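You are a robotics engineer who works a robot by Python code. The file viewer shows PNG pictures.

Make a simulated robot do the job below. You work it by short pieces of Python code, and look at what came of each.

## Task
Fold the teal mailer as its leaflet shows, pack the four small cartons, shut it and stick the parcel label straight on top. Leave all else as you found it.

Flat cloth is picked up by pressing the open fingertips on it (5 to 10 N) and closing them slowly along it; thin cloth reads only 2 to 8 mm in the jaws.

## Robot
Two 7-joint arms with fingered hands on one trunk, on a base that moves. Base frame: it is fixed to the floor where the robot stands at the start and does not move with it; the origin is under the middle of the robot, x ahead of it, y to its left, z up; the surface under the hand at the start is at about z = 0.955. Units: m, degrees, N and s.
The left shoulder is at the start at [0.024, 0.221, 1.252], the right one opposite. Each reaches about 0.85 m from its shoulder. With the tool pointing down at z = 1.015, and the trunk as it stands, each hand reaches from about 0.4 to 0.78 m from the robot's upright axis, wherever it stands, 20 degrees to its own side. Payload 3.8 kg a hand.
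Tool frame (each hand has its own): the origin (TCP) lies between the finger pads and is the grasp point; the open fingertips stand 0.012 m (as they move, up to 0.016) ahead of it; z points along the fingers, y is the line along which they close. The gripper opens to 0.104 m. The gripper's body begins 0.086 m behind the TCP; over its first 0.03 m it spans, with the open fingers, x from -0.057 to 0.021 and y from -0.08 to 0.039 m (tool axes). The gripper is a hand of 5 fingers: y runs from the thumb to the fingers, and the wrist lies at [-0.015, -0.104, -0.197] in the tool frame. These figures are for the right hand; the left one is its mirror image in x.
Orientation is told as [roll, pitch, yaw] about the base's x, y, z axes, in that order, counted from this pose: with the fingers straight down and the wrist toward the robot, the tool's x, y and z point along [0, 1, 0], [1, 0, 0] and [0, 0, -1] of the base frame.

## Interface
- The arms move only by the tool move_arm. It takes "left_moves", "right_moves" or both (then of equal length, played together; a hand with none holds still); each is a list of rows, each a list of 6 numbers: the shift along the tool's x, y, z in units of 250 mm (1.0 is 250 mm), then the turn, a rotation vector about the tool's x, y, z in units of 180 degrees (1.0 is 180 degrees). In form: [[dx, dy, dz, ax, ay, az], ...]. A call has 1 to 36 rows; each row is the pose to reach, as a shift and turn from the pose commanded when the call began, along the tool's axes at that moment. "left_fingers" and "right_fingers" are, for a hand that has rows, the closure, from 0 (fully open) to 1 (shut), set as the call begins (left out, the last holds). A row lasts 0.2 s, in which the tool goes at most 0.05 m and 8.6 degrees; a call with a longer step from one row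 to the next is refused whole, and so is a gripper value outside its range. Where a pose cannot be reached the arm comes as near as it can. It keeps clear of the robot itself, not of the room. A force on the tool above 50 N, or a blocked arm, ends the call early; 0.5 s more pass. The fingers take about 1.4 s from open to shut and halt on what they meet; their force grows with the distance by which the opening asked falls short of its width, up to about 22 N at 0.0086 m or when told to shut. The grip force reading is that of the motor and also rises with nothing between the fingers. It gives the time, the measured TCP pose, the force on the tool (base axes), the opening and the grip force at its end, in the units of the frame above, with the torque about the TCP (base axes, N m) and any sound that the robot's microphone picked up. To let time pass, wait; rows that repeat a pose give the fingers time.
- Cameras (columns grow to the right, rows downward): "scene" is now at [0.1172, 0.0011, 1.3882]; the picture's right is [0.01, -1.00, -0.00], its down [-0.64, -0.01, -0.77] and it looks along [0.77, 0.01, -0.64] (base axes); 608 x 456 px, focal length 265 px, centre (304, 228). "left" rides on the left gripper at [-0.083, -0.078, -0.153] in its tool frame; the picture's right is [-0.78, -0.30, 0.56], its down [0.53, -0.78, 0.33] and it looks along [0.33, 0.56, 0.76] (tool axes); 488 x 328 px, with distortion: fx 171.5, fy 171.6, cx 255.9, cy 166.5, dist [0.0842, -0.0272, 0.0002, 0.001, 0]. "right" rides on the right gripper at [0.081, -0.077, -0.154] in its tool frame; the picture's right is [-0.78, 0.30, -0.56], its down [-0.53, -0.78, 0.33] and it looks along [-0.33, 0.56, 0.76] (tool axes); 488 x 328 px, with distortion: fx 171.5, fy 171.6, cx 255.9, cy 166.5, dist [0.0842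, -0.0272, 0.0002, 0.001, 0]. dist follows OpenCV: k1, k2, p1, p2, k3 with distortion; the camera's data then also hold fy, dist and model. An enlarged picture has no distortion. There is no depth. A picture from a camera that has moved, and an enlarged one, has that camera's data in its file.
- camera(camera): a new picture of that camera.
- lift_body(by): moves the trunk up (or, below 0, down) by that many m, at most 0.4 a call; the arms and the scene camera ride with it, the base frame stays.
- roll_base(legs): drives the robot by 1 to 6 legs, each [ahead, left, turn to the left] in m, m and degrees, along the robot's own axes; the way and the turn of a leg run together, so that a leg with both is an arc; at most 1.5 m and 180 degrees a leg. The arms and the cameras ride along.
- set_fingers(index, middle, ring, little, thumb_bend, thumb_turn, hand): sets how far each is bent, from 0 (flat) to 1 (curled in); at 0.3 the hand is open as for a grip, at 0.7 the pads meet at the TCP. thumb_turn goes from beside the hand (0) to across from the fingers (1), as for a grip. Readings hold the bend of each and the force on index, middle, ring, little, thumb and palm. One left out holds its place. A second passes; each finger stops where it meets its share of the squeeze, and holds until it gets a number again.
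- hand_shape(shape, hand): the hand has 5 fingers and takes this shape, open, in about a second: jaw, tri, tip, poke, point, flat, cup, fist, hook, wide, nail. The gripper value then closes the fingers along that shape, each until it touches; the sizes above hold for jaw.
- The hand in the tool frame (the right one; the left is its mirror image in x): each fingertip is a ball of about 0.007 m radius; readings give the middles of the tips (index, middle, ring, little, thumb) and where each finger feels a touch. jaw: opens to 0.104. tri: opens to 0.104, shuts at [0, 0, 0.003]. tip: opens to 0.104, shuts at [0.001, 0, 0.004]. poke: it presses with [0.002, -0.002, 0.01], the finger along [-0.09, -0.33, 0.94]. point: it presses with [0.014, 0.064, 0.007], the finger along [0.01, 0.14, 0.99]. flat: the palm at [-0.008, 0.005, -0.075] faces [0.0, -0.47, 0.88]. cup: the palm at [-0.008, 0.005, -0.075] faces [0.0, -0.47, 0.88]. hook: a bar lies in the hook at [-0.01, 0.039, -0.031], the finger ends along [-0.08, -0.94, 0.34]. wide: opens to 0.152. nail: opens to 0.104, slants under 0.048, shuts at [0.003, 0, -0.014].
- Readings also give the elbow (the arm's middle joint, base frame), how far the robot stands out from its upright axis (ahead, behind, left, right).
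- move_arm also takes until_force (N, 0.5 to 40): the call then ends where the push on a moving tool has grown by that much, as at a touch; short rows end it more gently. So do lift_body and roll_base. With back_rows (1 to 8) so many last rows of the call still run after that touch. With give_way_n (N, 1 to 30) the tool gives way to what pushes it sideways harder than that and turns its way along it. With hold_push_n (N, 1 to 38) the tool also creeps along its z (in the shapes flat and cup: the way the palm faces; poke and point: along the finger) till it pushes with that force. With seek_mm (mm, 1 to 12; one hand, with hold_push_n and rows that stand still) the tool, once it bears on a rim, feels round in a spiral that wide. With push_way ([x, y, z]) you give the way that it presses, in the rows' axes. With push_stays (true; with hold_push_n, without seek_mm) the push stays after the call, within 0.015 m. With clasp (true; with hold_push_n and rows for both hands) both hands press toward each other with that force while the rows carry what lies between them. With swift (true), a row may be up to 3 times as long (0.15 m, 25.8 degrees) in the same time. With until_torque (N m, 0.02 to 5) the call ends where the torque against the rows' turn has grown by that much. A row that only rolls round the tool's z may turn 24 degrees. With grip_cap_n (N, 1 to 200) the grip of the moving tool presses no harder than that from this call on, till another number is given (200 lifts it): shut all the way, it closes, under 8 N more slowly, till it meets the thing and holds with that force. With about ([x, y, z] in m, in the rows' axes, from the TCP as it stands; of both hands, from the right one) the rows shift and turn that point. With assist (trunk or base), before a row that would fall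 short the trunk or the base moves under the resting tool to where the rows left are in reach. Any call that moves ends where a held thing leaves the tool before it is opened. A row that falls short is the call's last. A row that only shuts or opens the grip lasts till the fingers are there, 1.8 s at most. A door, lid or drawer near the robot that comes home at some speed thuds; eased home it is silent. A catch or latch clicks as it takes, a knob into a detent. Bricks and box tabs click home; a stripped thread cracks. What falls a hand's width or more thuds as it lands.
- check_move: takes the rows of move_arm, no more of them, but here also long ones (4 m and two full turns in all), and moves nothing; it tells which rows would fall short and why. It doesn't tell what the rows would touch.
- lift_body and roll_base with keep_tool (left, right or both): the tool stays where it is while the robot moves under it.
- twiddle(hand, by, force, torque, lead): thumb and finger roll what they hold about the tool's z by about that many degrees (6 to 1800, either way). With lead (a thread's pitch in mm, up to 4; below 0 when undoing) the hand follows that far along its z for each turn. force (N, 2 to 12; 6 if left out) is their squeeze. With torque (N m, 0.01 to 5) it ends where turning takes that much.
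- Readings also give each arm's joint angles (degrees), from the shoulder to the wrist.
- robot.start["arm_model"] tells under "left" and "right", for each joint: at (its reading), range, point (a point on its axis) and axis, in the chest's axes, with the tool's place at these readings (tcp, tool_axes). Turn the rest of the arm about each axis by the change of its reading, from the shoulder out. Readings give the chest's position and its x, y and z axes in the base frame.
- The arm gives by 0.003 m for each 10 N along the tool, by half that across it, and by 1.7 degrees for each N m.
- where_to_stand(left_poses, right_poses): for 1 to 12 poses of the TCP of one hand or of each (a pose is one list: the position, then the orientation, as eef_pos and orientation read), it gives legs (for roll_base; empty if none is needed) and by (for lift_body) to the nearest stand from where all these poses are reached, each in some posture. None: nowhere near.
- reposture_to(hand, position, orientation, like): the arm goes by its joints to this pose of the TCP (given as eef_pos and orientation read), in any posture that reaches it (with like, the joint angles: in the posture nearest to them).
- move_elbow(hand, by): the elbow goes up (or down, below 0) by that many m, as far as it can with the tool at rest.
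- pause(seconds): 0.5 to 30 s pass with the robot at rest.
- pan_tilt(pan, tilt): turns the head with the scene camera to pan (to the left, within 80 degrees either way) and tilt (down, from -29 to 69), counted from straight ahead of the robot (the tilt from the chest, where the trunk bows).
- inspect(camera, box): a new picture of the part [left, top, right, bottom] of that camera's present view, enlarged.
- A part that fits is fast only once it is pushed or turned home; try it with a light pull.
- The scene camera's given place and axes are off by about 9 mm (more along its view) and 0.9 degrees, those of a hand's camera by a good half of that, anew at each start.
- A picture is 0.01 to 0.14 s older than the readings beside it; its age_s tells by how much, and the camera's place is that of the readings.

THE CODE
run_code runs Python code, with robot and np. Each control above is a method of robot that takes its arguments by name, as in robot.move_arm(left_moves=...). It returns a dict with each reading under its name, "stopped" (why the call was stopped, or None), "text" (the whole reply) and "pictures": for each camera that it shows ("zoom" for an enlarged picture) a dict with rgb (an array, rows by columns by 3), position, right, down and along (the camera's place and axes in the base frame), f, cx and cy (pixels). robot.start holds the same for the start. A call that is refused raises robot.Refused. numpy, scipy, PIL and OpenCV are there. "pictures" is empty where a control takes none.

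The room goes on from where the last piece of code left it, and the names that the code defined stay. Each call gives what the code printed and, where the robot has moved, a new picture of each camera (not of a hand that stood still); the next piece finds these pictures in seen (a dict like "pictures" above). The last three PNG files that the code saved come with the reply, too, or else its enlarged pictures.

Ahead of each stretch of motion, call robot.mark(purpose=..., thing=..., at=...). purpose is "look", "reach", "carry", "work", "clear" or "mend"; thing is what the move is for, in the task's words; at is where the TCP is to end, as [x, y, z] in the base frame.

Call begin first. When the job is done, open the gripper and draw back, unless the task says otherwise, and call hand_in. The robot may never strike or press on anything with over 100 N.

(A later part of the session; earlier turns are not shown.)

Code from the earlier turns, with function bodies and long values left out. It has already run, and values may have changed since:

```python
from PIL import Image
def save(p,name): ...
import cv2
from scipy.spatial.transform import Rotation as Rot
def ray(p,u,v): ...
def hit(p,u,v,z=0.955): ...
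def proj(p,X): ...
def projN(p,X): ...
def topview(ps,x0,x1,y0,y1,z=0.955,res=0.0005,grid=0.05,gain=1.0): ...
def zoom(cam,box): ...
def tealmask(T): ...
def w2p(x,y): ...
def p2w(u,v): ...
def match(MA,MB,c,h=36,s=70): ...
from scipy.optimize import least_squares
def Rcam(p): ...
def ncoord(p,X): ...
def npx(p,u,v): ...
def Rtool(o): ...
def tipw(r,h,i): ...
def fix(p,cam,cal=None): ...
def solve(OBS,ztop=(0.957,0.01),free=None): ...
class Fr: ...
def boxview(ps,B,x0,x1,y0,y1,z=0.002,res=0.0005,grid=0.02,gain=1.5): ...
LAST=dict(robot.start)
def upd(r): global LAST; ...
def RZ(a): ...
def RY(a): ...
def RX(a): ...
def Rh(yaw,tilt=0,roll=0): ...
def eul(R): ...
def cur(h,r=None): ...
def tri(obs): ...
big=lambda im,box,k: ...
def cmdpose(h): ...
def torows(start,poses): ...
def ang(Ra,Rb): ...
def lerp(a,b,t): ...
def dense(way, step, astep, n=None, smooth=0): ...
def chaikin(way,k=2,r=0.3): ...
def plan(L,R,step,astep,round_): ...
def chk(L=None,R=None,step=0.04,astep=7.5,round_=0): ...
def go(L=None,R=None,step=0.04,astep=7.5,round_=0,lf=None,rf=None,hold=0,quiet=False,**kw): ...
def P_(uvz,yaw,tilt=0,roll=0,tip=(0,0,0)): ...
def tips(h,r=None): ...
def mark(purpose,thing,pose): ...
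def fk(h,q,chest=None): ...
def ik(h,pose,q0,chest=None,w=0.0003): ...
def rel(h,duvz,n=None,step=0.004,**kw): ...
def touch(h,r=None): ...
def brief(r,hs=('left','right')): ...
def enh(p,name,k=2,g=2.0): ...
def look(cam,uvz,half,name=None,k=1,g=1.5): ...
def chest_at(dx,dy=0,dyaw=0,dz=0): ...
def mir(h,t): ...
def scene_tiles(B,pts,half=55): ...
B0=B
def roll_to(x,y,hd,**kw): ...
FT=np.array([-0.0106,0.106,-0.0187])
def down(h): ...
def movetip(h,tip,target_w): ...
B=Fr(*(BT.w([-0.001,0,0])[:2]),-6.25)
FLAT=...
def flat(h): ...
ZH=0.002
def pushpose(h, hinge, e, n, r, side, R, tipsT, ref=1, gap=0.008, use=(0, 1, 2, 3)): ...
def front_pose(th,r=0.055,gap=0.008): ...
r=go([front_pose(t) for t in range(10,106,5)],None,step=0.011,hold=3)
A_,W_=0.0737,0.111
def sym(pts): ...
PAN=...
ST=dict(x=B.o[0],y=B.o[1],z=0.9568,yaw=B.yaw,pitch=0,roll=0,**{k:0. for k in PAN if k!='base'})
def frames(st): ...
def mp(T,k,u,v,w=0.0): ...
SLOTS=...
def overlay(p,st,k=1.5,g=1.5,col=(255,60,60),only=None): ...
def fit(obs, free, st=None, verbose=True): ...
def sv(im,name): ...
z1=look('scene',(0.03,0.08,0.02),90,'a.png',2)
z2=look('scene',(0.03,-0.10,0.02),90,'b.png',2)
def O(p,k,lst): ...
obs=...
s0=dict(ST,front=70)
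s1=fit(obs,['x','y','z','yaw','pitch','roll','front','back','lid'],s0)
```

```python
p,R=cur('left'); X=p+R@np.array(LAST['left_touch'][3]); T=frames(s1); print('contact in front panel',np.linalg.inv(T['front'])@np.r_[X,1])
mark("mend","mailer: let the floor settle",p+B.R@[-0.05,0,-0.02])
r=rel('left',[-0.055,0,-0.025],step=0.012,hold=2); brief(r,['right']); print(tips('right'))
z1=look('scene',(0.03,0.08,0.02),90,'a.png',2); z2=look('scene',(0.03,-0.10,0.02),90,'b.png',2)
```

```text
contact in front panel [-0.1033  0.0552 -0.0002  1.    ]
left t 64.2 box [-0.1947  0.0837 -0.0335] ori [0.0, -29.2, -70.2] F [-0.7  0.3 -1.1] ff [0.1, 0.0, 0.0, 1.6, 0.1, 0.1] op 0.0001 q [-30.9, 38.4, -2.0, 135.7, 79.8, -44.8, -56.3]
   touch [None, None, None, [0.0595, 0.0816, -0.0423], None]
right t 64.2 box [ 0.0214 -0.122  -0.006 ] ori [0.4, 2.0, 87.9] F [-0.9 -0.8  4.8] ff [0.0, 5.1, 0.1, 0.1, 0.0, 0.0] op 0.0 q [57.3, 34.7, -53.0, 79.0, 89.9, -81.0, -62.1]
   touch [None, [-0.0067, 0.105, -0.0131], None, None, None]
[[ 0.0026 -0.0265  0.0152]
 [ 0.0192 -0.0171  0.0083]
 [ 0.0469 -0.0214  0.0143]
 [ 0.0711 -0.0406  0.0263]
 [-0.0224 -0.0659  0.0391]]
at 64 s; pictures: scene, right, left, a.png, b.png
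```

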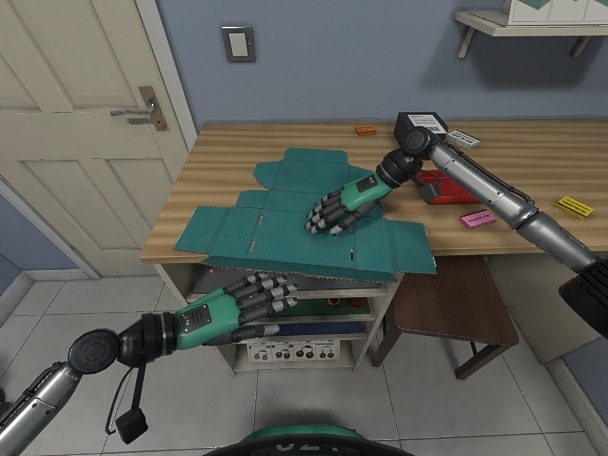

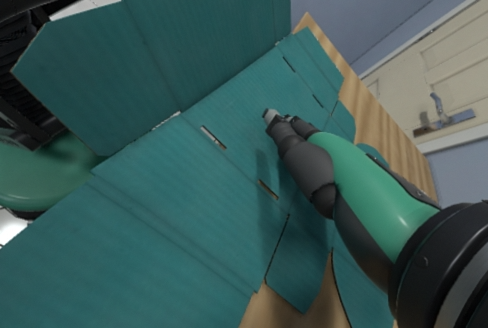

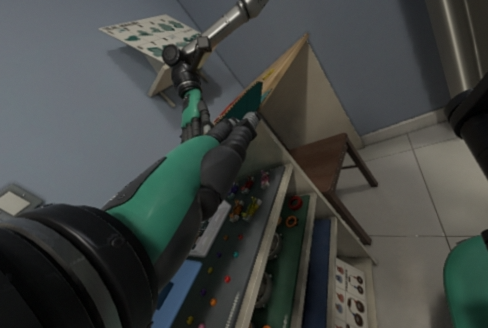

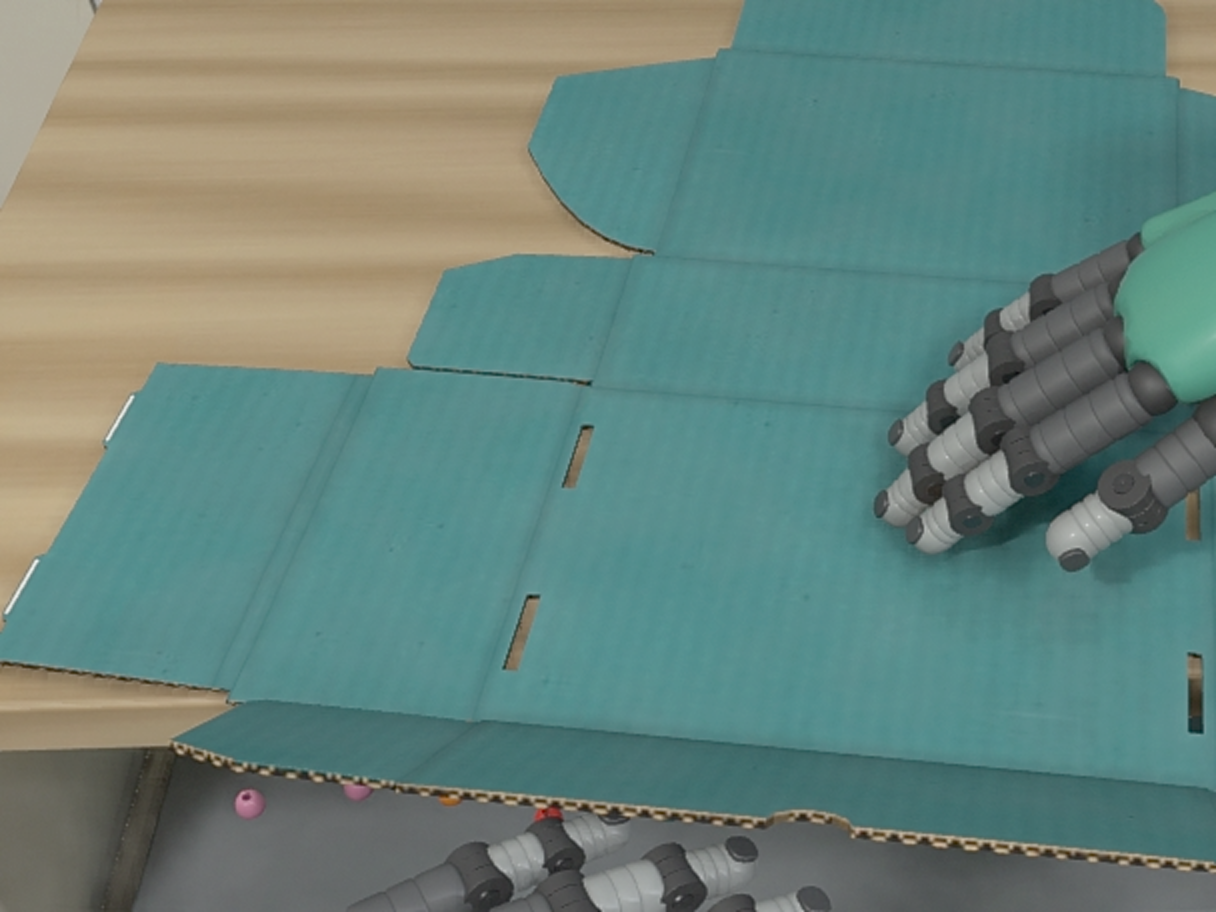

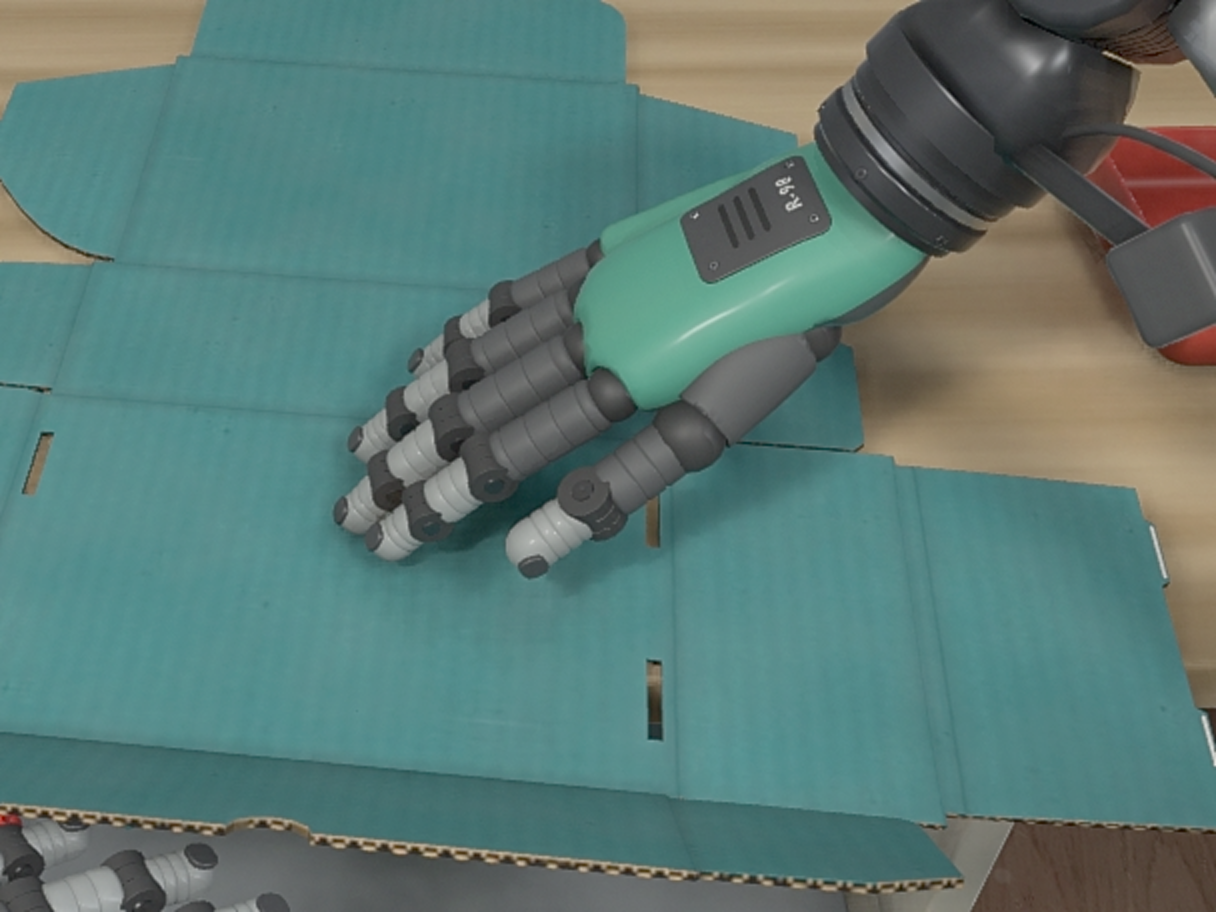

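```python
obs=O(z1,2,[(719,48,('lid',.2925,.1,.001)),(1179,78,('lid',.2925,-.1,.001)),(556,76,('wingL',.263,.1655,.001)),(445,269,('earBL',.131,.178,.001)),(157,363,('innerL',.0683,.266,.001)),(378,367,('sideL',.0755,.187,.001)),(578,456,('base',.039,.1048,.001)),(521,632,('base',-.039,.1048,.001)),(173,745,('earFL',-.131,.178)),(398,788,('front',-.149,.108)),(769,824,('front',-.149,.011)),(850,832,('front',-.149,-.011))])+O(z2,2,[(1135,489,('innerR',.0683,-.266,.001)),(892,457,('sideR',.0755,-.187,.001)),(655,699,('base',-.039,-.1048,.001)),(963,883,('earFR',-.131,-.178)),(945,825,('sideR',-.0755,-.187))])
s1=fit(obs,['x','y','z','yaw','pitch','roll','front','back'],dict(ST,front=40))
print(B.l([s1['x'],s1['y'],s1['z']]))
p,R=cur('left'); X=p+R@np.array(LAST['left_touch'][3]); T=frames(s1); print('contact in front panel',np.linalg.inv(T['front'])@np.r_[X,1]); touch('left')
```

```text
{'x': 0.3802, 'y': 0.1503, 'z': 0.957, 'yaw': -13.5, 'pitch': 0.1, 'roll': 0.0, 'front': 40.2, 'back': 0.2} res mm [0.1 0.5 0.4 0.4 0.7 0.3 0.2 0.6 0.7 0.2 0.5 0.6 0.6 0.5 0.2 0.4 0.7]
[-0.0031 -0.0054  0.002 ]
contact in front panel [-0.1385  0.0547 -0.001   1.    ]
left touch [None, None, None, [0.0595, 0.0816, -0.0423], None] | tips [-0.0413, 0.0567, -0.0465] [-0.0119, 0.0959, -0.0246] meanF [-0.6217  0.7166 -1.34  ]
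at 64 s; pictures: none, as the robot has not moved
```

```python
ST.update(x=s1['x'],y=s1['y'],yaw=s1['yaw'],front=40.); B=Fr(ST['x'],ST['y'],ST['yaw'])
mark("work","hold the mailer's floor down",cur('right'))
r=upd(robot.move_arm(right_moves=[[0]*6]*5,hold_push_n=20,push_way=down('right'),push_stays=True)); brief(r,['right']); print(tips('right'))
RL=cur('left')[1]
def front_pose(th,r=0.063,gap=0.007,v=0.045):
    t=np.radians(th)
    return pushpose('left',(-0.0737,0,ZH),np.array([-np.cos(t),0,np.sin(t)]),np.array([-np.sin(t),0,-np.cos(t)]),r,(0,v,0),RL,flat('left'),gap=gap,ref=3)
print(B.l(front_pose(40)[0]),B.l(cur('left')[0]))
mark("work","mailer's front wall: fold up",front_pose(118))
r=go([front_pose(t) for t in range(45,119,4)]+[front_pose(118)],None,step=0.011,hold=3); touch('left'); print(tips('left')); brief(r,['right'])
z1=look('scene',(0.0,0.08,0.02),90,'a.png',2); z2=look('scene',(0.0,-0.10,0.02),90,'b.png',2)
```

```text
right t 65.8 box [ 0.0376 -0.1112 -0.0166] ori [-0.3, 0.0, 88.3] F [-1.1 -4.7 14.4] ff [1.6, 11.6, 1.5, 0.0, 0.0, 0.0] op 0.0 q [55.6, 34.6, -52.2, 77.9, 90.9, -79.6, -64.8]
   touch [[0.012, 0.0967, -0.0187], [-0.0108, 0.109, -0.019], [-0.0338, 0.0982, -0.0183], None, None]
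[[ 0.0067 -0.0179  0.0085]
 [ 0.0261 -0.0019  0.0078]
 [ 0.0493 -0.0081  0.0088]
 [ 0.0759 -0.0252  0.0191]
 [-0.0134 -0.063   0.0301]]
[-0.1976  0.0553 -0.0292] [-0.2018  0.0655 -0.0338]
left t 68.8 box [-0.1236  0.0514 -0.0023] ori [0.6, -29.5, -70.8] F [-1.  -0.   2.1] ff [0.0, 0.1, 1.1, 2.0, 0.0, 0.0] op 0.0001 q [-7.9, 35.3, -10.7, 127.8, 74.4, -51.3, -44.5]
   touch [None, None, [0.0361, 0.0988, -0.0207], [0.0581, 0.079, -0.0413], None]
left touch [None, None, [0.0361, 0.0988, -0.0207], [0.0581, 0.079, -0.0413], None] | tips [-0.0413, 0.0567, -0.0465] [-0.0119, 0.0959, -0.0246] meanF [-1.8774 -0.4904  1.23  ]
[[-0.0953 -0.0153  0.0662]
 [-0.0699 -0.013   0.0661]
 [-0.057   0.0063  0.0673]
 [-0.0493  0.0414  0.0771]
 [-0.1444  0.0064  0.0657]]
right t 68.8 box [ 0.0391 -0.1088 -0.0165] ori [-0.6, -1.1, 88.0] F [-1.5 -1.6 20.9] ff [2.1, 18.4, 0.1, 0.1, 0.0, 0.1] op 0.0 q [55.2, 34.7, -51.7, 77.8, 91.6, -79.1, -65.4]
   touch [[0.0129, 0.0948, -0.0172], [-0.0112, 0.1075, -0.0172], None, None, None]
at 69 s; pictures: scene, right, left, a.png, b.png
```

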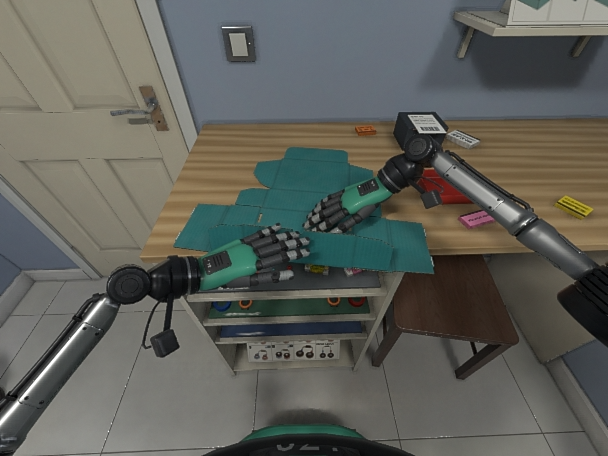

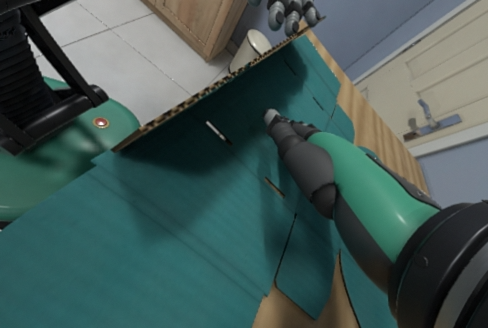

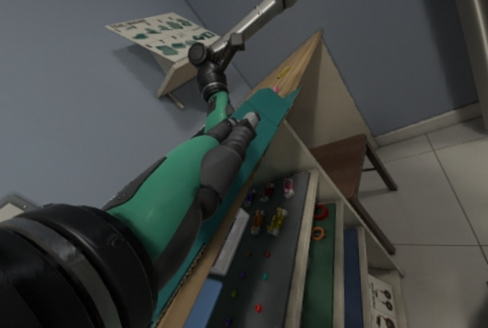

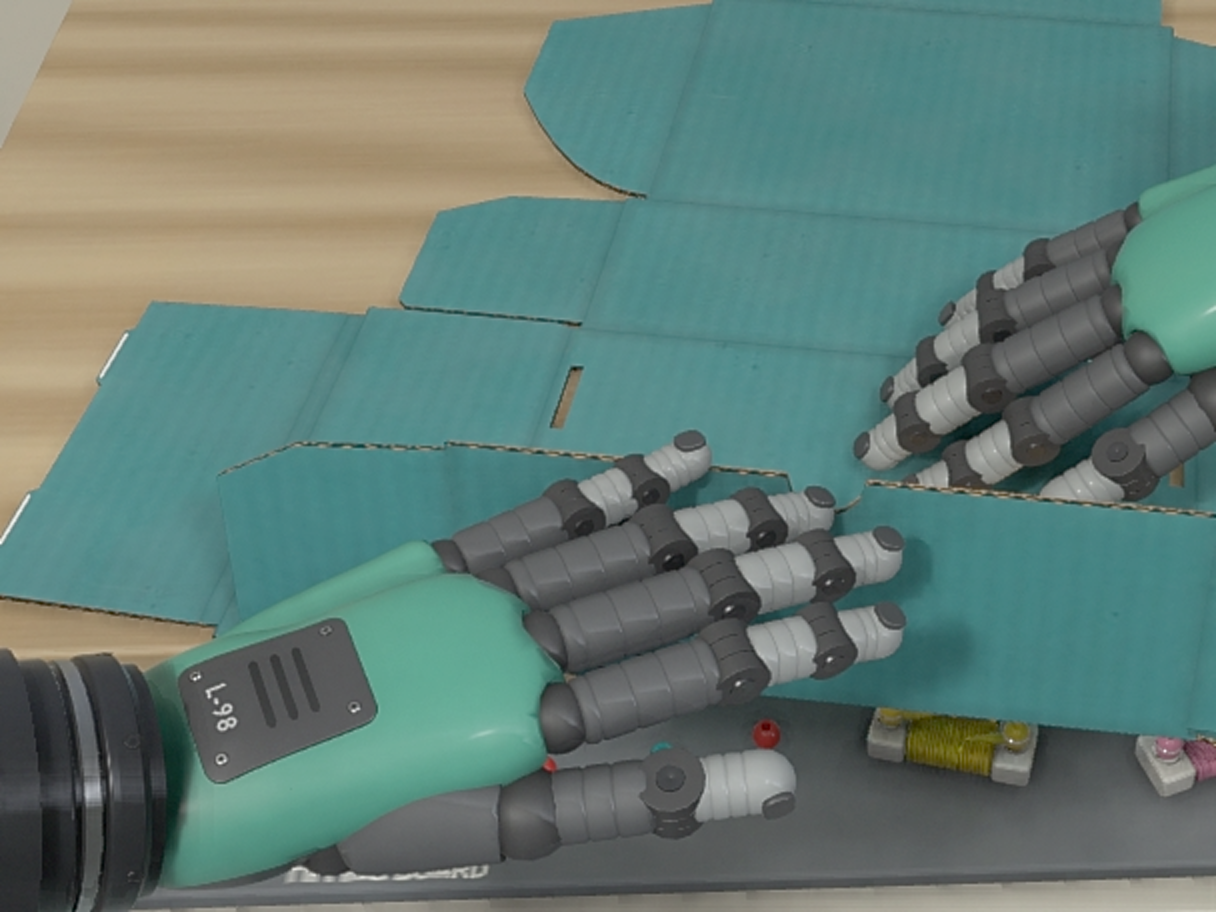

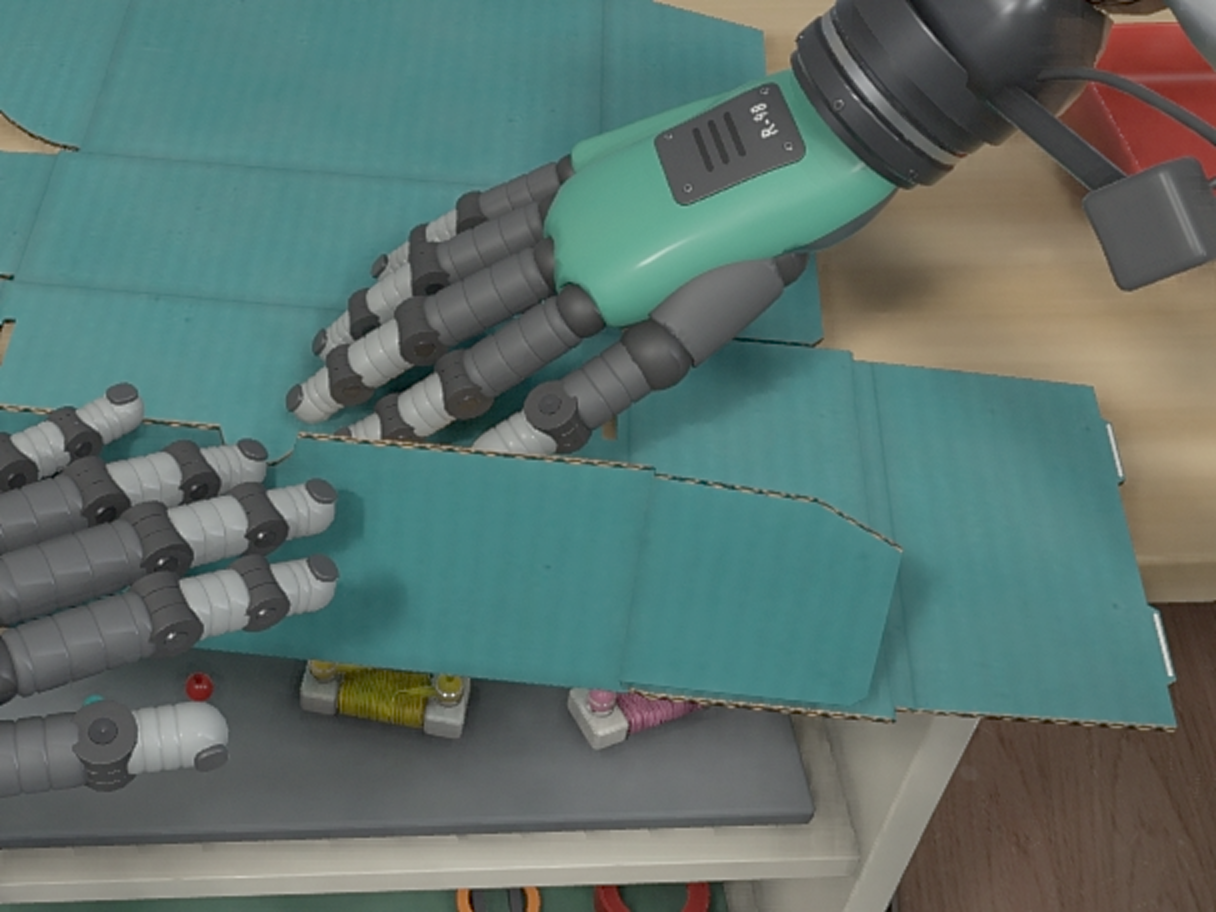

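```python
obs=O(z1,2,[(1172,28,('lid',.2925,-.1,.001)),(552,22,('wingL',.263,.1655,.001)),(439,212,('earBL',.131,.178,.001)),(151,302,('innerL',.0683,.266,.001)),(371,307,('sideL',.0755,.187,.001)),(567,397,('base',.039,.1048,.001)),(218,474,('earFL',-.131,.178)),(446,442,('front',-.149,.108)),(788,474,('front',-.149,.011)),(867,481,('front',-.149,-.011))])+O(z2,2,[(1092,386,('innerR',.0683,-.266,.001)),(851,352,('sideR',.0755,-.187,.001)),(655,468,('front',-.149,-.108)),(902,549,('earFR',-.131,-.178)),(894,719,('sideR',-.0755,-.187)),(1175,729,('innerR',-.0683,-.266))])
s1=fit(obs,['x','y','z','yaw','pitch','front'],dict(ST,front=110)); print(LAST['left_fingertips'],LAST['left_bend'])
```

```text
{'x': 0.3829, 'y': 0.153, 'z': 0.9571, 'yaw': -14.2, 'pitch': 0.1, 'front': 106.8} res mm [0.1 0.6 0.6 0.6 0.7 0.2 0.2 0.4 0.2 0.3 0.1 0.6 0.4 0.5 0.4 0.4]
[[-0.0119, 0.0959, -0.0246], [0.0107, 0.1061, -0.0185], [0.032, 0.0986, -0.0239], [0.0576, 0.0813, -0.0446], [-0.0413, 0.0567, -0.0465]] [0.0, 0.0, 0.0, 0.0, 0.32, 0.0]
at 69 s; pictures: none, as the robot has not moved
```

```python
ST.update(x=s1['x'],y=s1['y'],yaw=s1['yaw']); B=Fr(ST['x'],ST['y'],ST['yaw'])
mark("clear","mailer's front wall",cur('left')[0]+B.R@[-0.052,0,-0.012])
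p,R=cur('left')
r=go([(p+B.R@[-0.035,0.003,0.002],R),(p+B.R@[-0.055,0.008,-0.012],R)],None,step=0.012,hold=1); print(tips('left'),LAST['left_fingertips'])
z1=look('scene',(-0.03,0.0,0.03),110,'a.png',2)
```

```text
left t 70.7 box [-0.1836  0.0567 -0.0097] ori [2.0, -30.1, -71.7] F [-5.5 -2.1  8.8] ff [0.0, 0.1, 0.8, 10.0, 0.0, 0.0] op 0.0001 q [-23.9, 38.7, -3.4, 135.7, 78.4, -46.9, -51.8]
   touch [None, None, [0.0377, 0.1013, -0.025], [0.0558, 0.079, -0.0393], None]
[[-0.1562 -0.0099  0.0593]
 [-0.1308 -0.0073  0.0598]
 [-0.1188  0.0135  0.0605]
 [-0.1135  0.0455  0.0687]
 [-0.2055  0.0114  0.0577]] [[-0.0119, 0.0959, -0.0246], [0.0107, 0.1061, -0.0185], [0.0322, 0.0969, -0.0239], [0.0546, 0.0801, -0.0423], [-0.0413, 0.0567, -0.0465]]
at 71 s; pictures: scene, right, left, a.png
```

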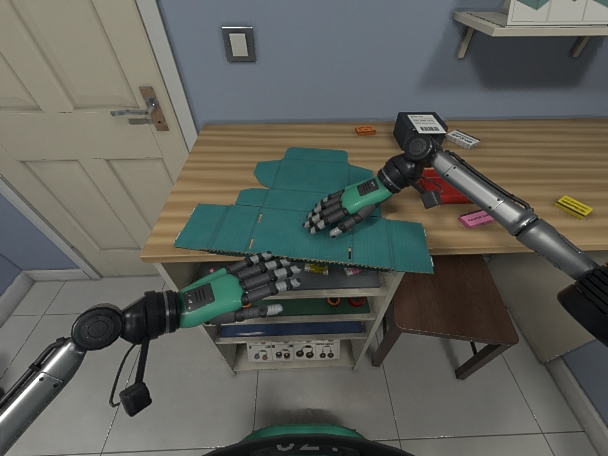

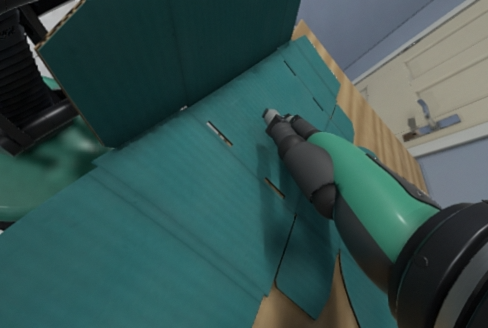

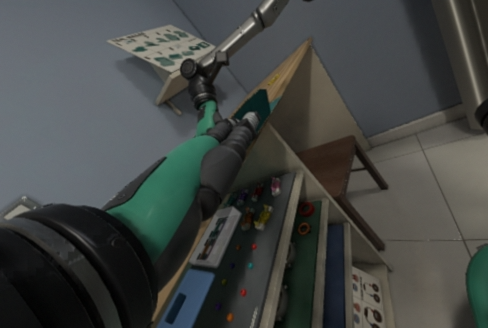

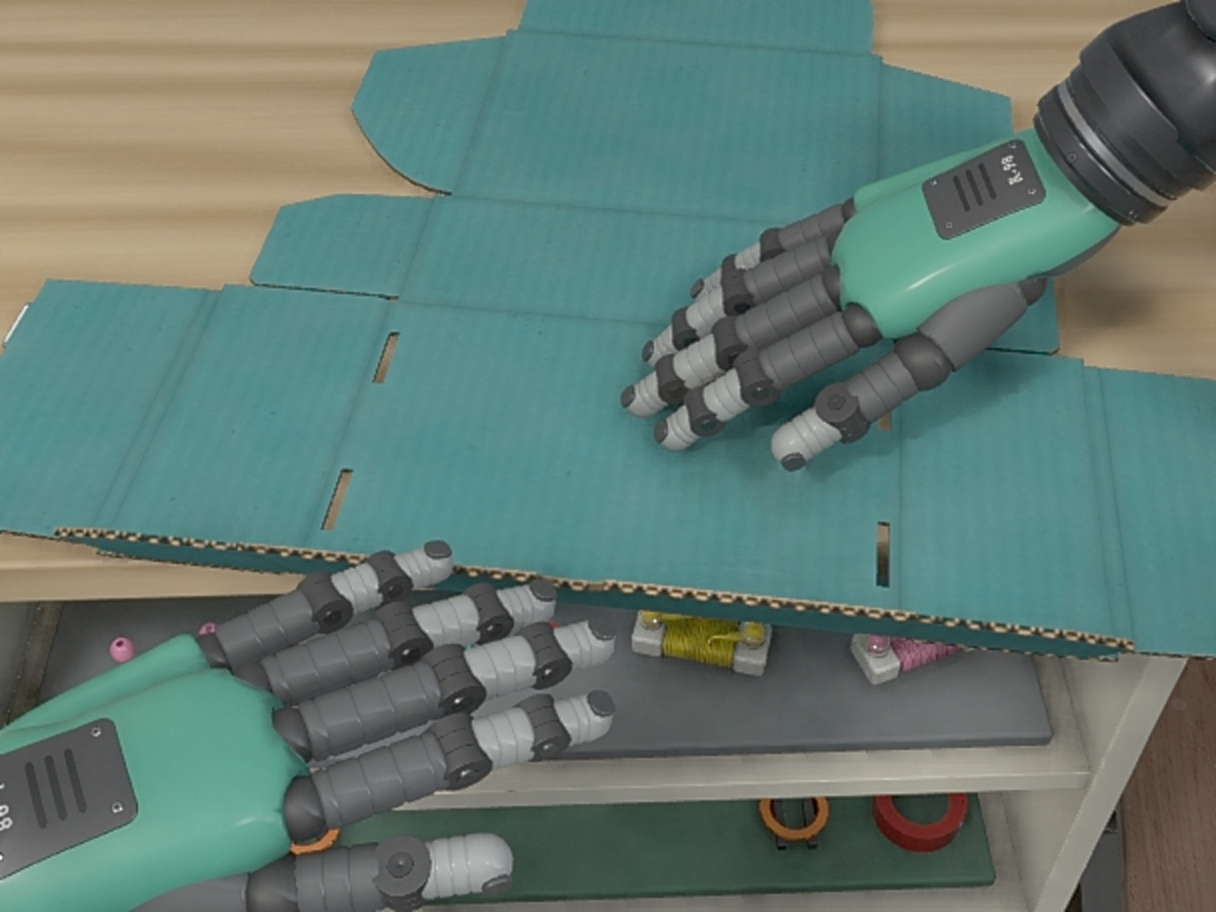

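```python
obs=O(z1,2,[(56,533,('earFL',-.131,.178)),(1133,647,('earFR',-.131,-.178)),(386,357,('base',.039,.1048,.001)),(337,499,('base',-.039,.1048,.001)),(883,554,('base',-.039,-.1048,.001))])
s1=fit(obs,['x','y','yaw','front'],dict(ST,front=60))
mark("mend","mailer's front wall: free the finger",cur('left')[0]+B.R@[-0.025,0,0.01])
p,R=cur('left')
r=go([(p+B.R@[-0.010,0,0.012],R),(p+B.R@[-0.028,0.003,0.008],R)],None,step=0.012,hold=1); print(tips('left'),LAST['left_fingertips'])
z1=look('scene',(-0.03,0.0,0.03),110,'a.png',2)
```

```text
{'x': 0.383, 'y': 0.1532, 'yaw': -14.4, 'front': 58.3} res mm [0.5 0.1 0.2 0.3 0.2]
left t 73.0 box [-0.2072  0.0606 -0.0025] ori [0.1, -29.2, -70.4] F [-0.6 -0.2 -0.4] ff [0.0, 0.0, 0.1, 0.0, 0.1, 0.1] op 0.0001 q [-31.2, 39.9, 1.3, 140.4, 79.1, -46.6, -50.7]
[[-0.1772 -0.0057  0.0657]
 [-0.1519 -0.003   0.0654]
 [-0.1387  0.0176  0.066 ]
 [-0.1355  0.0509  0.0624]
 [-0.2267  0.0152  0.0657]] [[-0.0119, 0.0959, -0.0246], [0.0107, 0.1061, -0.0185], [0.0331, 0.0978, -0.0237], [0.0543, 0.0735, -0.0332], [-0.0413, 0.0567, -0.0465]]
at 73 s; pictures: scene, left, a.png
```

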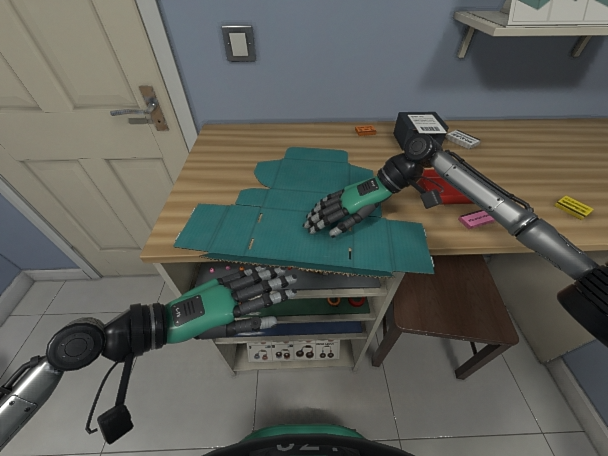

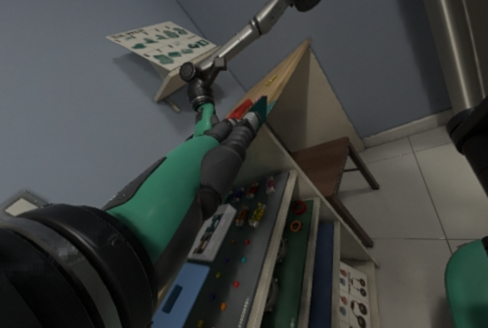

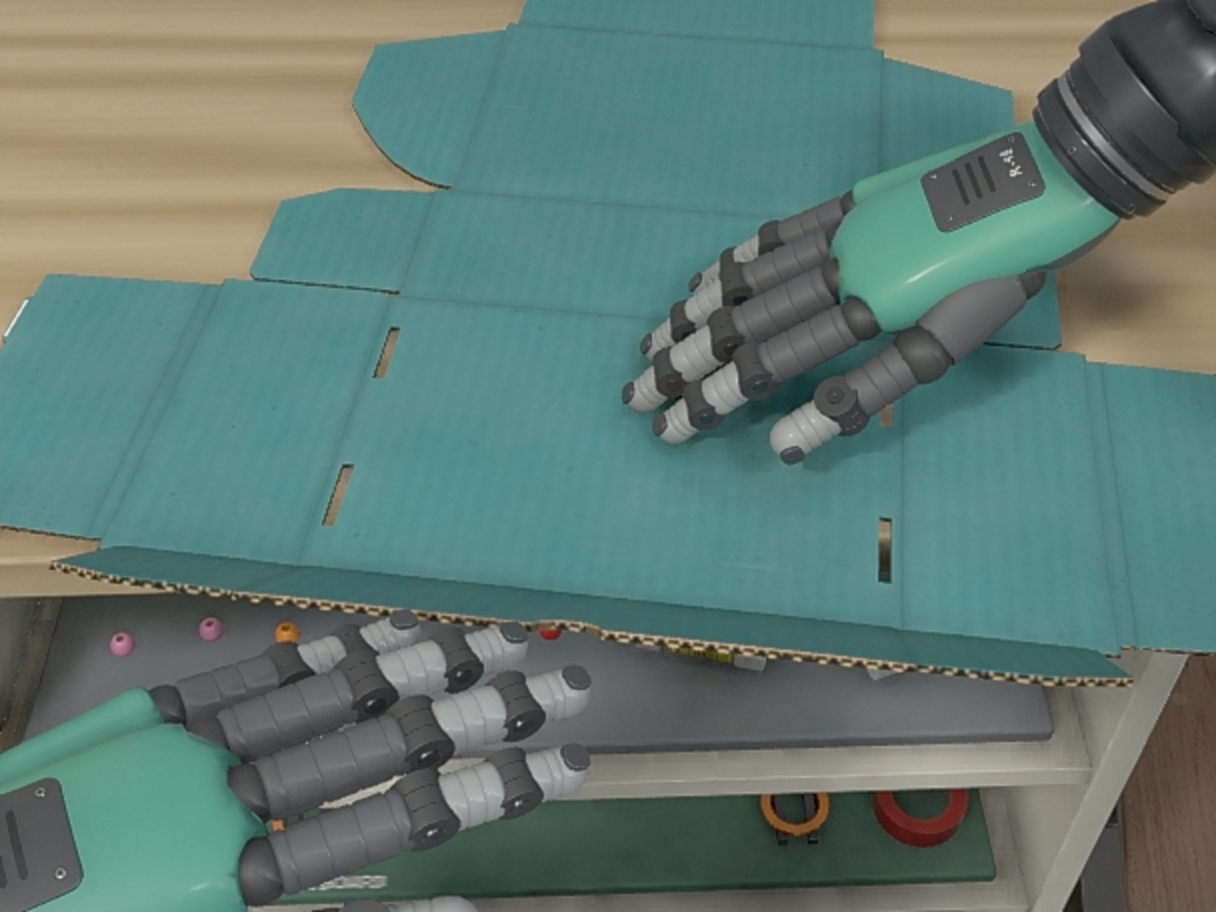

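```python
obs=O(z1,2,[(51,565,('earFL',-.131,.178)),(1133,683,('earFR',-.131,-.178)),(387,352,('base',.039,.1048,.001)),(338,495,('base',-.039,.1048,.001)),(885,550,('base',-.039,-.1048,.001))])
s1=fit(obs,['x','y','yaw','front'],dict(ST,front=50))
```

```text
{'x': 0.3829, 'y': 0.1531, 'yaw': -14.4, 'front': 46.2} res mm [0.4 0.2 0.2 0.4 0.2]
at 73 s; pictures: none, as the robot has not moved
```

```python
ST.update(x=s1['x'],y=s1['y'],yaw=s1['yaw'],front=46.); B=Fr(ST['x'],ST['y'],ST['yaw'])
MCP=np.array([[0.009,0.024,-0.078],[-0.0106,0.031,-0.078],[-0.029,0.028,-0.080],[-0.047,0.019,-0.080]])
def seg(a,b,r0,r1,n,name): return [(np.array(a)*(1-t)+np.array(b)*t,r0*(1-t)+r1*t,name) for t in np.linspace(0,1,n)]
def body():
    S=[]
    for i in range(4): S+=seg(MCP[i],(0.003-0.012*i,-0.030,-0.125),0.011,0.018,6,'palm')
    S+=seg((-0.015,-0.050,-0.128),(-0.015,-0.075,-0.160),0.034,0.036,3,'cuff')+seg((-0.015,-0.104,-0.197),(-0.015,-0.104,-0.197),0.05,0.05,1,'wrist')
    S+=seg((0.081,-0.077,-0.154),(0.091,-0.094,-0.177),0.02,0.02,2,'cam')+seg((0.02,-0.09,-0.175),(0.085,-0.09,-0.175),0.008,0.008,5,'cam')
    return S
def hand_flat():
    S=body()
    for i,n in enumerate(('index','middle','ring','little')): S+=seg(MCP[i],FLAT[i],0.010,0.0072,12,n)
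    S+=seg((0.018,-0.033,-0.112),(0.040,0.008,-0.090),0.012,0.013,5,'thumb')+seg((0.040,0.008,-0.090),(0.042,0.038,-0.064),0.011,0.011,4,'thumb')+seg((0.042,0.038,-0.064),FLAT[4],0.01,0.008,4,'thumb')
    return S
HM={'flat':hand_flat()}
def spheres(h,pose,model='flat'):
    S=HM[model] if isinstance(model,str) else model; C=np.array([s[0] for s in S])*([-1,1,1] if h=='left' else [1,1,1])
    return pose[0]+C@pose[1].T,np.array([s[1] for s in S]),[s[2] for s in S]
def drawhand(im,p,k,h,pose,model='flat'):
    C,r,_=spheres(h,pose,model); u,v,w=projN(p,C)
    for a,b,c,d in zip(u,v,w,r):
        if c>0.03: cv2.circle(im,(int(a*k),int(b*k)),int(d/c*p['f']*k),(255,255,0),1,cv2.LINE_AA)
    return im
def polydist(P,Q):
    # distance of 2D points Q to polygon P (0 inside)
    P=np.array(P); d=np.full(len(Q),9.); ins=np.zeros(len(Q),bool)
    for a,b in zip(P,np.roll(P,-1,0)):
        e=b-a; t=np.clip((Q-a)@e/(e@e+1e-12),0,1); d=np.minimum(d,np.linalg.norm(Q-a-t[:,None]*e,axis=1))
        ins^=((a[1]>Q[:,1])!=(b[1]>Q[:,1]))&(Q[:,0]<a[0]+(Q[:,1]-a[1])*e[0]/(e[1]+1e-12))
    return np.where(ins,0,d)
def clear(h,pose,st,model='flat',thr=0.006,show=True):
    C,r,N=spheres(h,pose,model); T=frames(st); out={}
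    for k in PAN:
        Q=(C-T[k][:3,3])@T[k][:3,:3]; d=np.hypot(polydist(PAN[k][3],Q[:,:2]),Q[:,2])-r-0.001
        for n in set(N):
            ii=[i for i in range(len(N)) if N[i]==n]; i=ii[int(np.argmin(d[ii]))]
            if d[i]<thr: out[(k,n)]=(round(float(d[i])*1000),Q[i].round(3).tolist())
    Q=B0.l(C); on=(Q[:,0]>-0.216-0.02*Q[:,1])&(Q[:,1]<0.335)
    d=np.hypot(np.maximum(-0.216-0.02*Q[:,1]-Q[:,0],0),np.maximum(Q[:,2]-0.001,0))-r
    i=int(np.argmin(d))
    if d[i]<thr: out[('table',N[i])]=(round(float(d[i])*1000),[])
    if show: print('   ',' '.join('%s/%s %d %s'%(k[0],k[1],v[0],v[1] if v[0]<2 else '') for k,v in out.items()))
    return out
def handgap(pl,pr,ml='flat',mr='flat'):
    a,ra,na=spheres('left',pl,ml); b,rb,nb=spheres('right',pr,mr); D=np.linalg.norm(a[:,None]-b[None],axis=2)-ra[:,None]-rb[None]
    i,j=np.unravel_index(D.argmin(),D.shape); return round(float(D[i,j]),3),na[i],nb[j]
z1=look('scene',(-0.1,0.0,0.05),210)
im=overlay(z1,ST,2)
for h in ('left','right'): drawhand(im,z1,2,h,cur(h))
sv(im,'a.png')
z2=look('left',(0.02,-0.12,0.1),80); im=overlay(z2,ST,2,2); sv(drawhand(im,z2,2,'right',cur('right')),'b.png')
```

```text
at 73 s; pictures: a.png, b.png
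```

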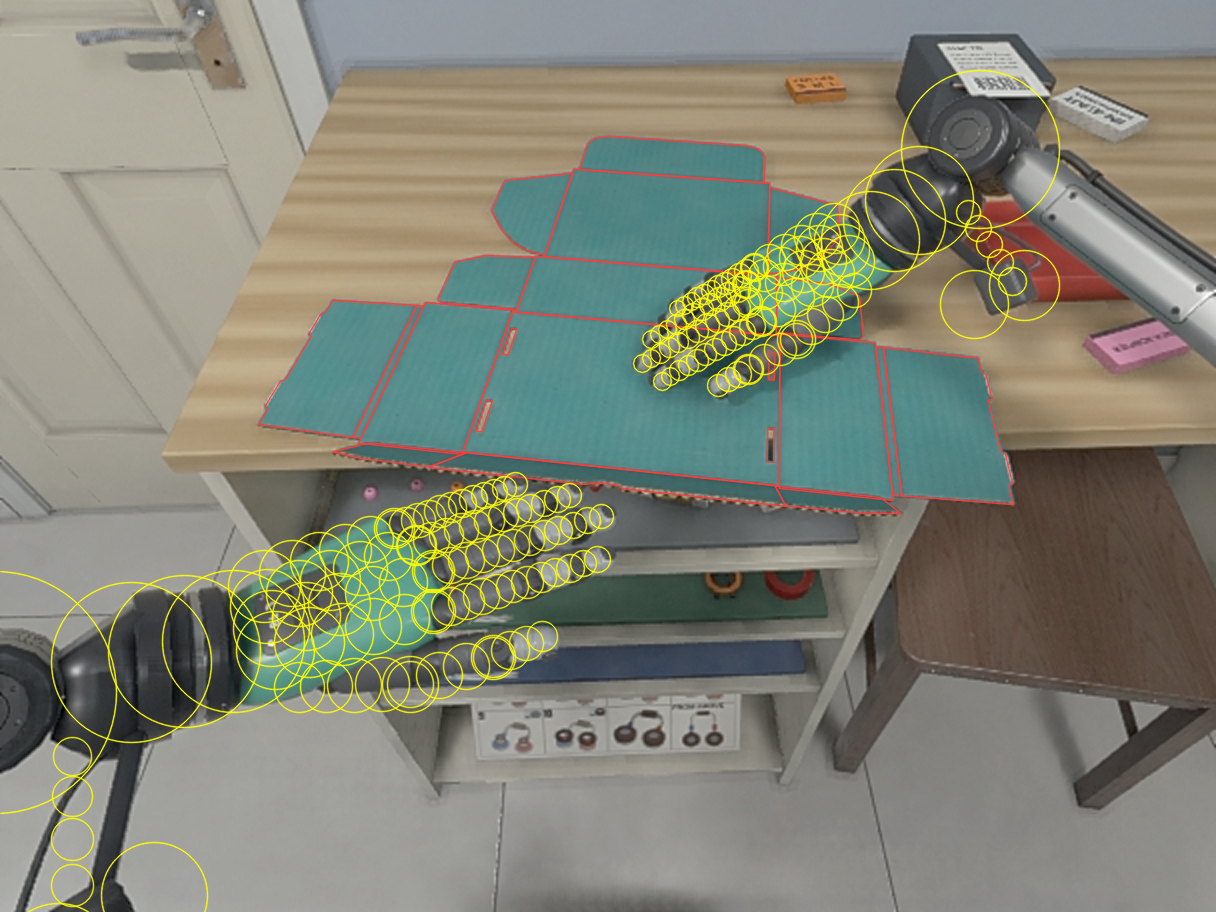

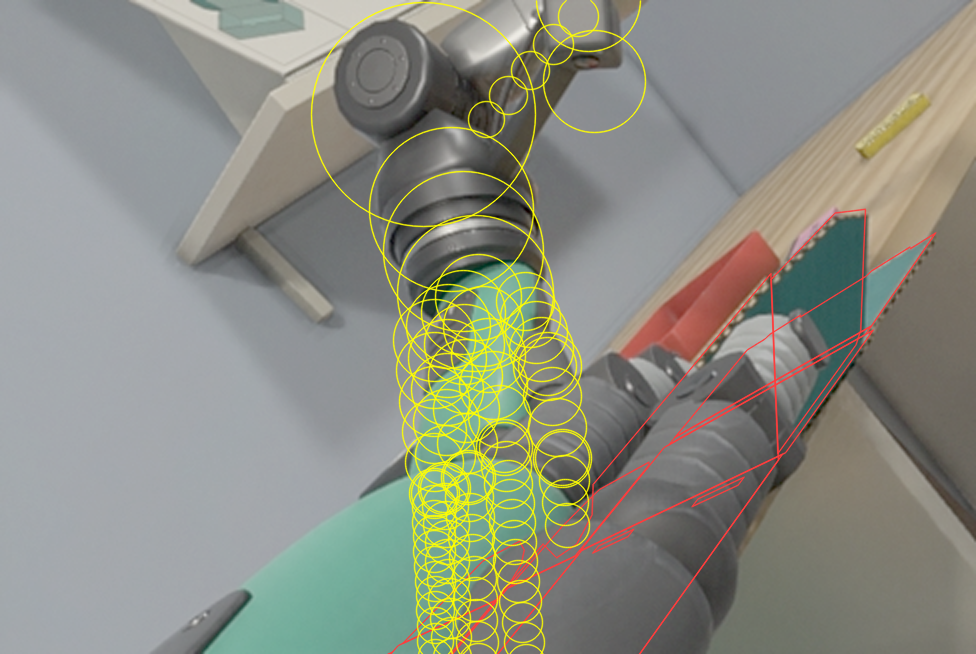

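```python
def facepose(h,st,k,uv,R,tipsT=None,side=-1,gap=0.008,use=(0,1,2,3),ref=None):
    # hand pose whose foremost tip bears on panel k (side -1 = outer face); the soft-weighted contact lies at flat coordinates uv
    tipsT=flat(h) if tipsT is None else tipsT
    T=frames(st)[k]; Q=(tipsT[list(use)]@R.T)@T[:3,:3]; w=Q[:,2]*side; m=w.min()
    if ref is None:
        wt=np.exp(-(w-m)/0.002); c=(Q[:,:2]*wt[:,None]).sum(0)/wt.sum()
    else: c=Q[list(use).index(ref),:2]
    o=np.array([uv[0]-c[0],uv[1]-c[1],side*(gap-m)])
    return T[:3,3]+T[:3,:3]@o,R
def lin(x,xs,ys): return float(np.interp(x,xs,ys))
def front_pose(th,gap=0.007):
    R=B.R@Rh(lin(th,[45,150],[-57,-55]),lin(th,[45,90,150],[29,22,2]))
    return facepose('left',dict(ST,front=th),'front',(-A_-lin(th,[45,150],[0.057,0.050]),0.052),R,gap=gap)
Rhold=P_((0.052,-0.012,0.016),100,-3,tip=FT)
for th in (46,70,90,110,130,150):
    print(th,B.l(front_pose(th)[0]),handgap(front_pose(th),Rhold)); clear('left',front_pose(th),dict(ST,front=th)); clear('right',(Rhold[0]-[0,0,0.012],Rhold[1]),dict(ST,front=th))
p,R=cur('left'); La=front_pose(46,0.014); Lm=(La[0]+B.R@[-0.02,0,0.0],La[1])
print(B.l(p),B.l(Lm[0]),B.l(La[0]))
r=chk([Lm,La]+[front_pose(t) for t in range(50,151,10)],None)
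```

```text
46 [-0.1887  0.0708 -0.0291] (0.147, 'middle', 'thumb')
    front/ring 1 [-0.134, 0.026, -0.009] front/little -1 [-0.129, 0.06, -0.007]
    base/index -3 [0.033, -0.028, 0.005] base/ring 0 [0.074, -0.017, 0.008] base/middle -6 [0.052, -0.012, 0.002] back/ring 0 [0.074, -0.017, 0.008] table/middle -4 []
70 [-0.1728  0.069  -0.0116] (0.128, 'middle', 'thumb')
    front/ring 3  front/little -1 [-0.129, 0.055, -0.007]
    base/index -3 [0.033, -0.028, 0.005] base/ring 0 [0.074, -0.017, 0.008] base/middle -6 [0.052, -0.012, 0.002] back/ring 0 [0.074, -0.017, 0.008] table/middle -4 []
90 [-0.1563  0.071  -0.004 ] (0.112, 'middle', 'thumb')
    front/ring 3  front/little -1 [-0.128, 0.055, -0.007]
    base/index -3 [0.033, -0.028, 0.005] base/ring 0 [0.074, -0.017, 0.008] base/middle -6 [0.052, -0.012, 0.002] back/ring 0 [0.074, -0.017, 0.008] table/middle -4 []
110 [-0.1413  0.0792  0.0015] (0.099, 'middle', 'thumb')
    front/ring 2  front/little -1 [-0.127, 0.058, -0.007]
    base/index -3 [0.033, -0.028, 0.005] base/ring 0 [0.074, -0.017, 0.008] base/middle -6 [0.052, -0.012, 0.002] back/ring 0 [0.074, -0.017, 0.008] table/middle -4 []
130 [-0.126   0.0978  0.0047] (0.092, 'middle', 'index')
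    front/ring -1 [-0.122, 0.04, -0.007] front/little 0 [-0.13, 0.073, -0.008] front/middle 5 
    base/index -3 [0.033, -0.028, 0.005] base/ring 0 [0.074, -0.017, 0.008] base/middle -6 [0.052, -0.012, 0.002] back/ring 0 [0.074, -0.017, 0.008] table/middle -4 []
150 [-0.1111  0.1183  0.0072] (0.087, 'middle', 'index')
    front/ring -1 [-0.128, 0.057, -0.007] front/little 5  front/middle 0 [-0.115, 0.038, -0.008]
    base/index -3 [0.033, -0.028, 0.005] base/ring 0 [0.074, -0.017, 0.008] base/middle -6 [0.052, -0.012, 0.002] back/ring 0 [0.074, -0.017, 0.008] table/middle -4 []
[-0.2073  0.0598 -0.0025] [-0.2137  0.0708 -0.0339] [-0.1937  0.0708 -0.0339]
6 rows: every row is in reach
left fingertips at the last pose, as now bent (base frame): [[0.326, 0.202, 0.989], [0.351, 0.2, 0.983], [0.369, 0.215, 0.988], [0.38, 0.246, 0.996], [0.285, 0.229, 1.01]]
at 73 s; pictures: scene
```

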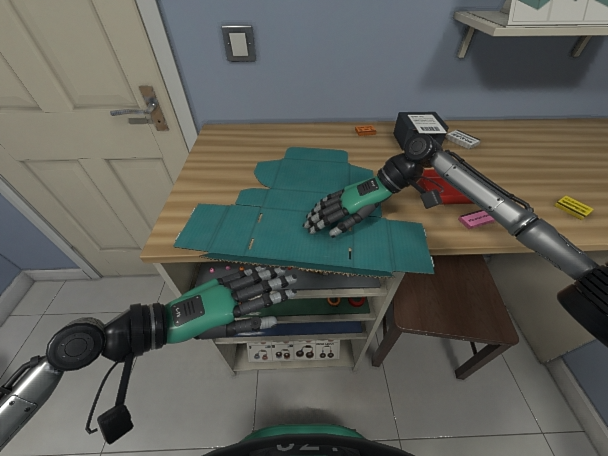

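```python
pr,Rr=cur('right')
mark("reach","mailer's front wall and floor",La)
r=go([(p+B.R@[-0.014,0.003,-0.004],R),(Lm[0]+B.R@[-0.004,0,0],Lm[1]),La],[(pr+[0,0,0.02],Rr),Rhold],step=0.015,round_=0.25); print(tips('right')[1],tips('left')[3])
mark("work","hold the mailer's floor down",Rhold)
r=upd(robot.move_arm(right_moves=torows(cur('right'),[(Rhold[0]-[0,0,z],Rhold[1]) for z in (0.005,0.010,0.013,0.013,0.013,0.013,0.013)]),hold_push_n=18,push_way=down('right'),push_stays=True)); brief(r,['right']); print(tips('right'))
mark("work","mailer's front wall: bend over",front_pose(148))
r=go([front_pose(t) for t in range(48,149,5)],None,step=0.012,hold=3); touch('left'); print(tips('left')); brief(r,['right'])
z1=look('scene',(-0.03,0.0,0.03),110,'a.png',2)
```

```text
left t 74.4 box [-0.1936  0.0697 -0.0356] ori [0.0, -29.1, -71.5] F [-0.2  0.4  0.1] ff [0.0, 0.2, 0.0, 0.1, 0.1, 0.0] op 0.0001 q [-27.6, 39.6, -1.6, 132.8, 83.7, -46.6, -58.2]
right t 74.4 box [ 0.0578 -0.1197  0.0029] ori [0.7, 5.3, 86.6] F [-5.1 -1.1 11.7] ff [0.1, 10.5, 0.1, 0.0, 0.0, 0.1] op 0.0961 q [61.0, 32.1, -53.6, 73.7, 87.6, -83.8, -61.7]
   touch [None, [-0.0066, 0.1008, -0.0107], None, None, None]
[ 0.044  -0.0189  0.0073] [-0.1219  0.0588  0.0292]
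right t 76.3 box [ 0.0632 -0.1233 -0.0096] ori [-0.7, 2.1, 84.9] F [-1.  -5.2 15.7] ff [0.0, 14.9, 0.0, 0.1, 0.0, 0.0] op 0.0961 q [58.2, 33.1, -52.0, 73.5, 88.5, -80.2, -63.7]
   touch [None, [-0.0119, 0.108, -0.0163], None, None, None]
[[ 0.0357 -0.0296  0.0122]
 [ 0.0571 -0.0136  0.0074]
 [ 0.0797 -0.0214  0.0109]
 [ 0.1047 -0.0378  0.0236]
 [ 0.0137 -0.0714  0.0347]]
left t 79.4 box [-0.1128  0.1158  0.0087] ori [0.4, -2.8, -70.1] F [-3.7 -1.2  1.6] ff [0.0, 0.0, 3.8, 0.0, 0.0, 0.1] op 0.0001 q [14.7, 44.2, -18.4, 124.8, 66.0, -75.9, -23.0]
   touch [None, None, [0.0371, 0.1045, -0.0226], None, None]
left touch [None, None, [0.0371, 0.1045, -0.0226], None, None] | tips [-0.0413, 0.0567, -0.0465] [-0.0119, 0.0959, -0.0246] meanF [-2.9873 -1.3542  2.32  ]
[[-0.0695  0.0309  0.0379]
 [-0.0449  0.035   0.0324]
 [-0.0319  0.0543  0.0378]
 [-0.0261  0.0856  0.0488]
 [-0.1166  0.0475  0.0576]]
right t 79.4 box [ 0.0625 -0.1207 -0.0106] ori [-0.9, 1.6, 84.5] F [ 0.2 -1.8 17.2] ff [0.0, 17.4, 0.0, 0.0, 0.0, 0.0] op 0.0961 q [58.0, 33.0, -51.8, 73.4, 88.6, -79.7, -63.5]
   touch [None, [-0.0106, 0.1071, -0.0155], None, None, None]
at 80 s; pictures: scene, right, left, a.png
```

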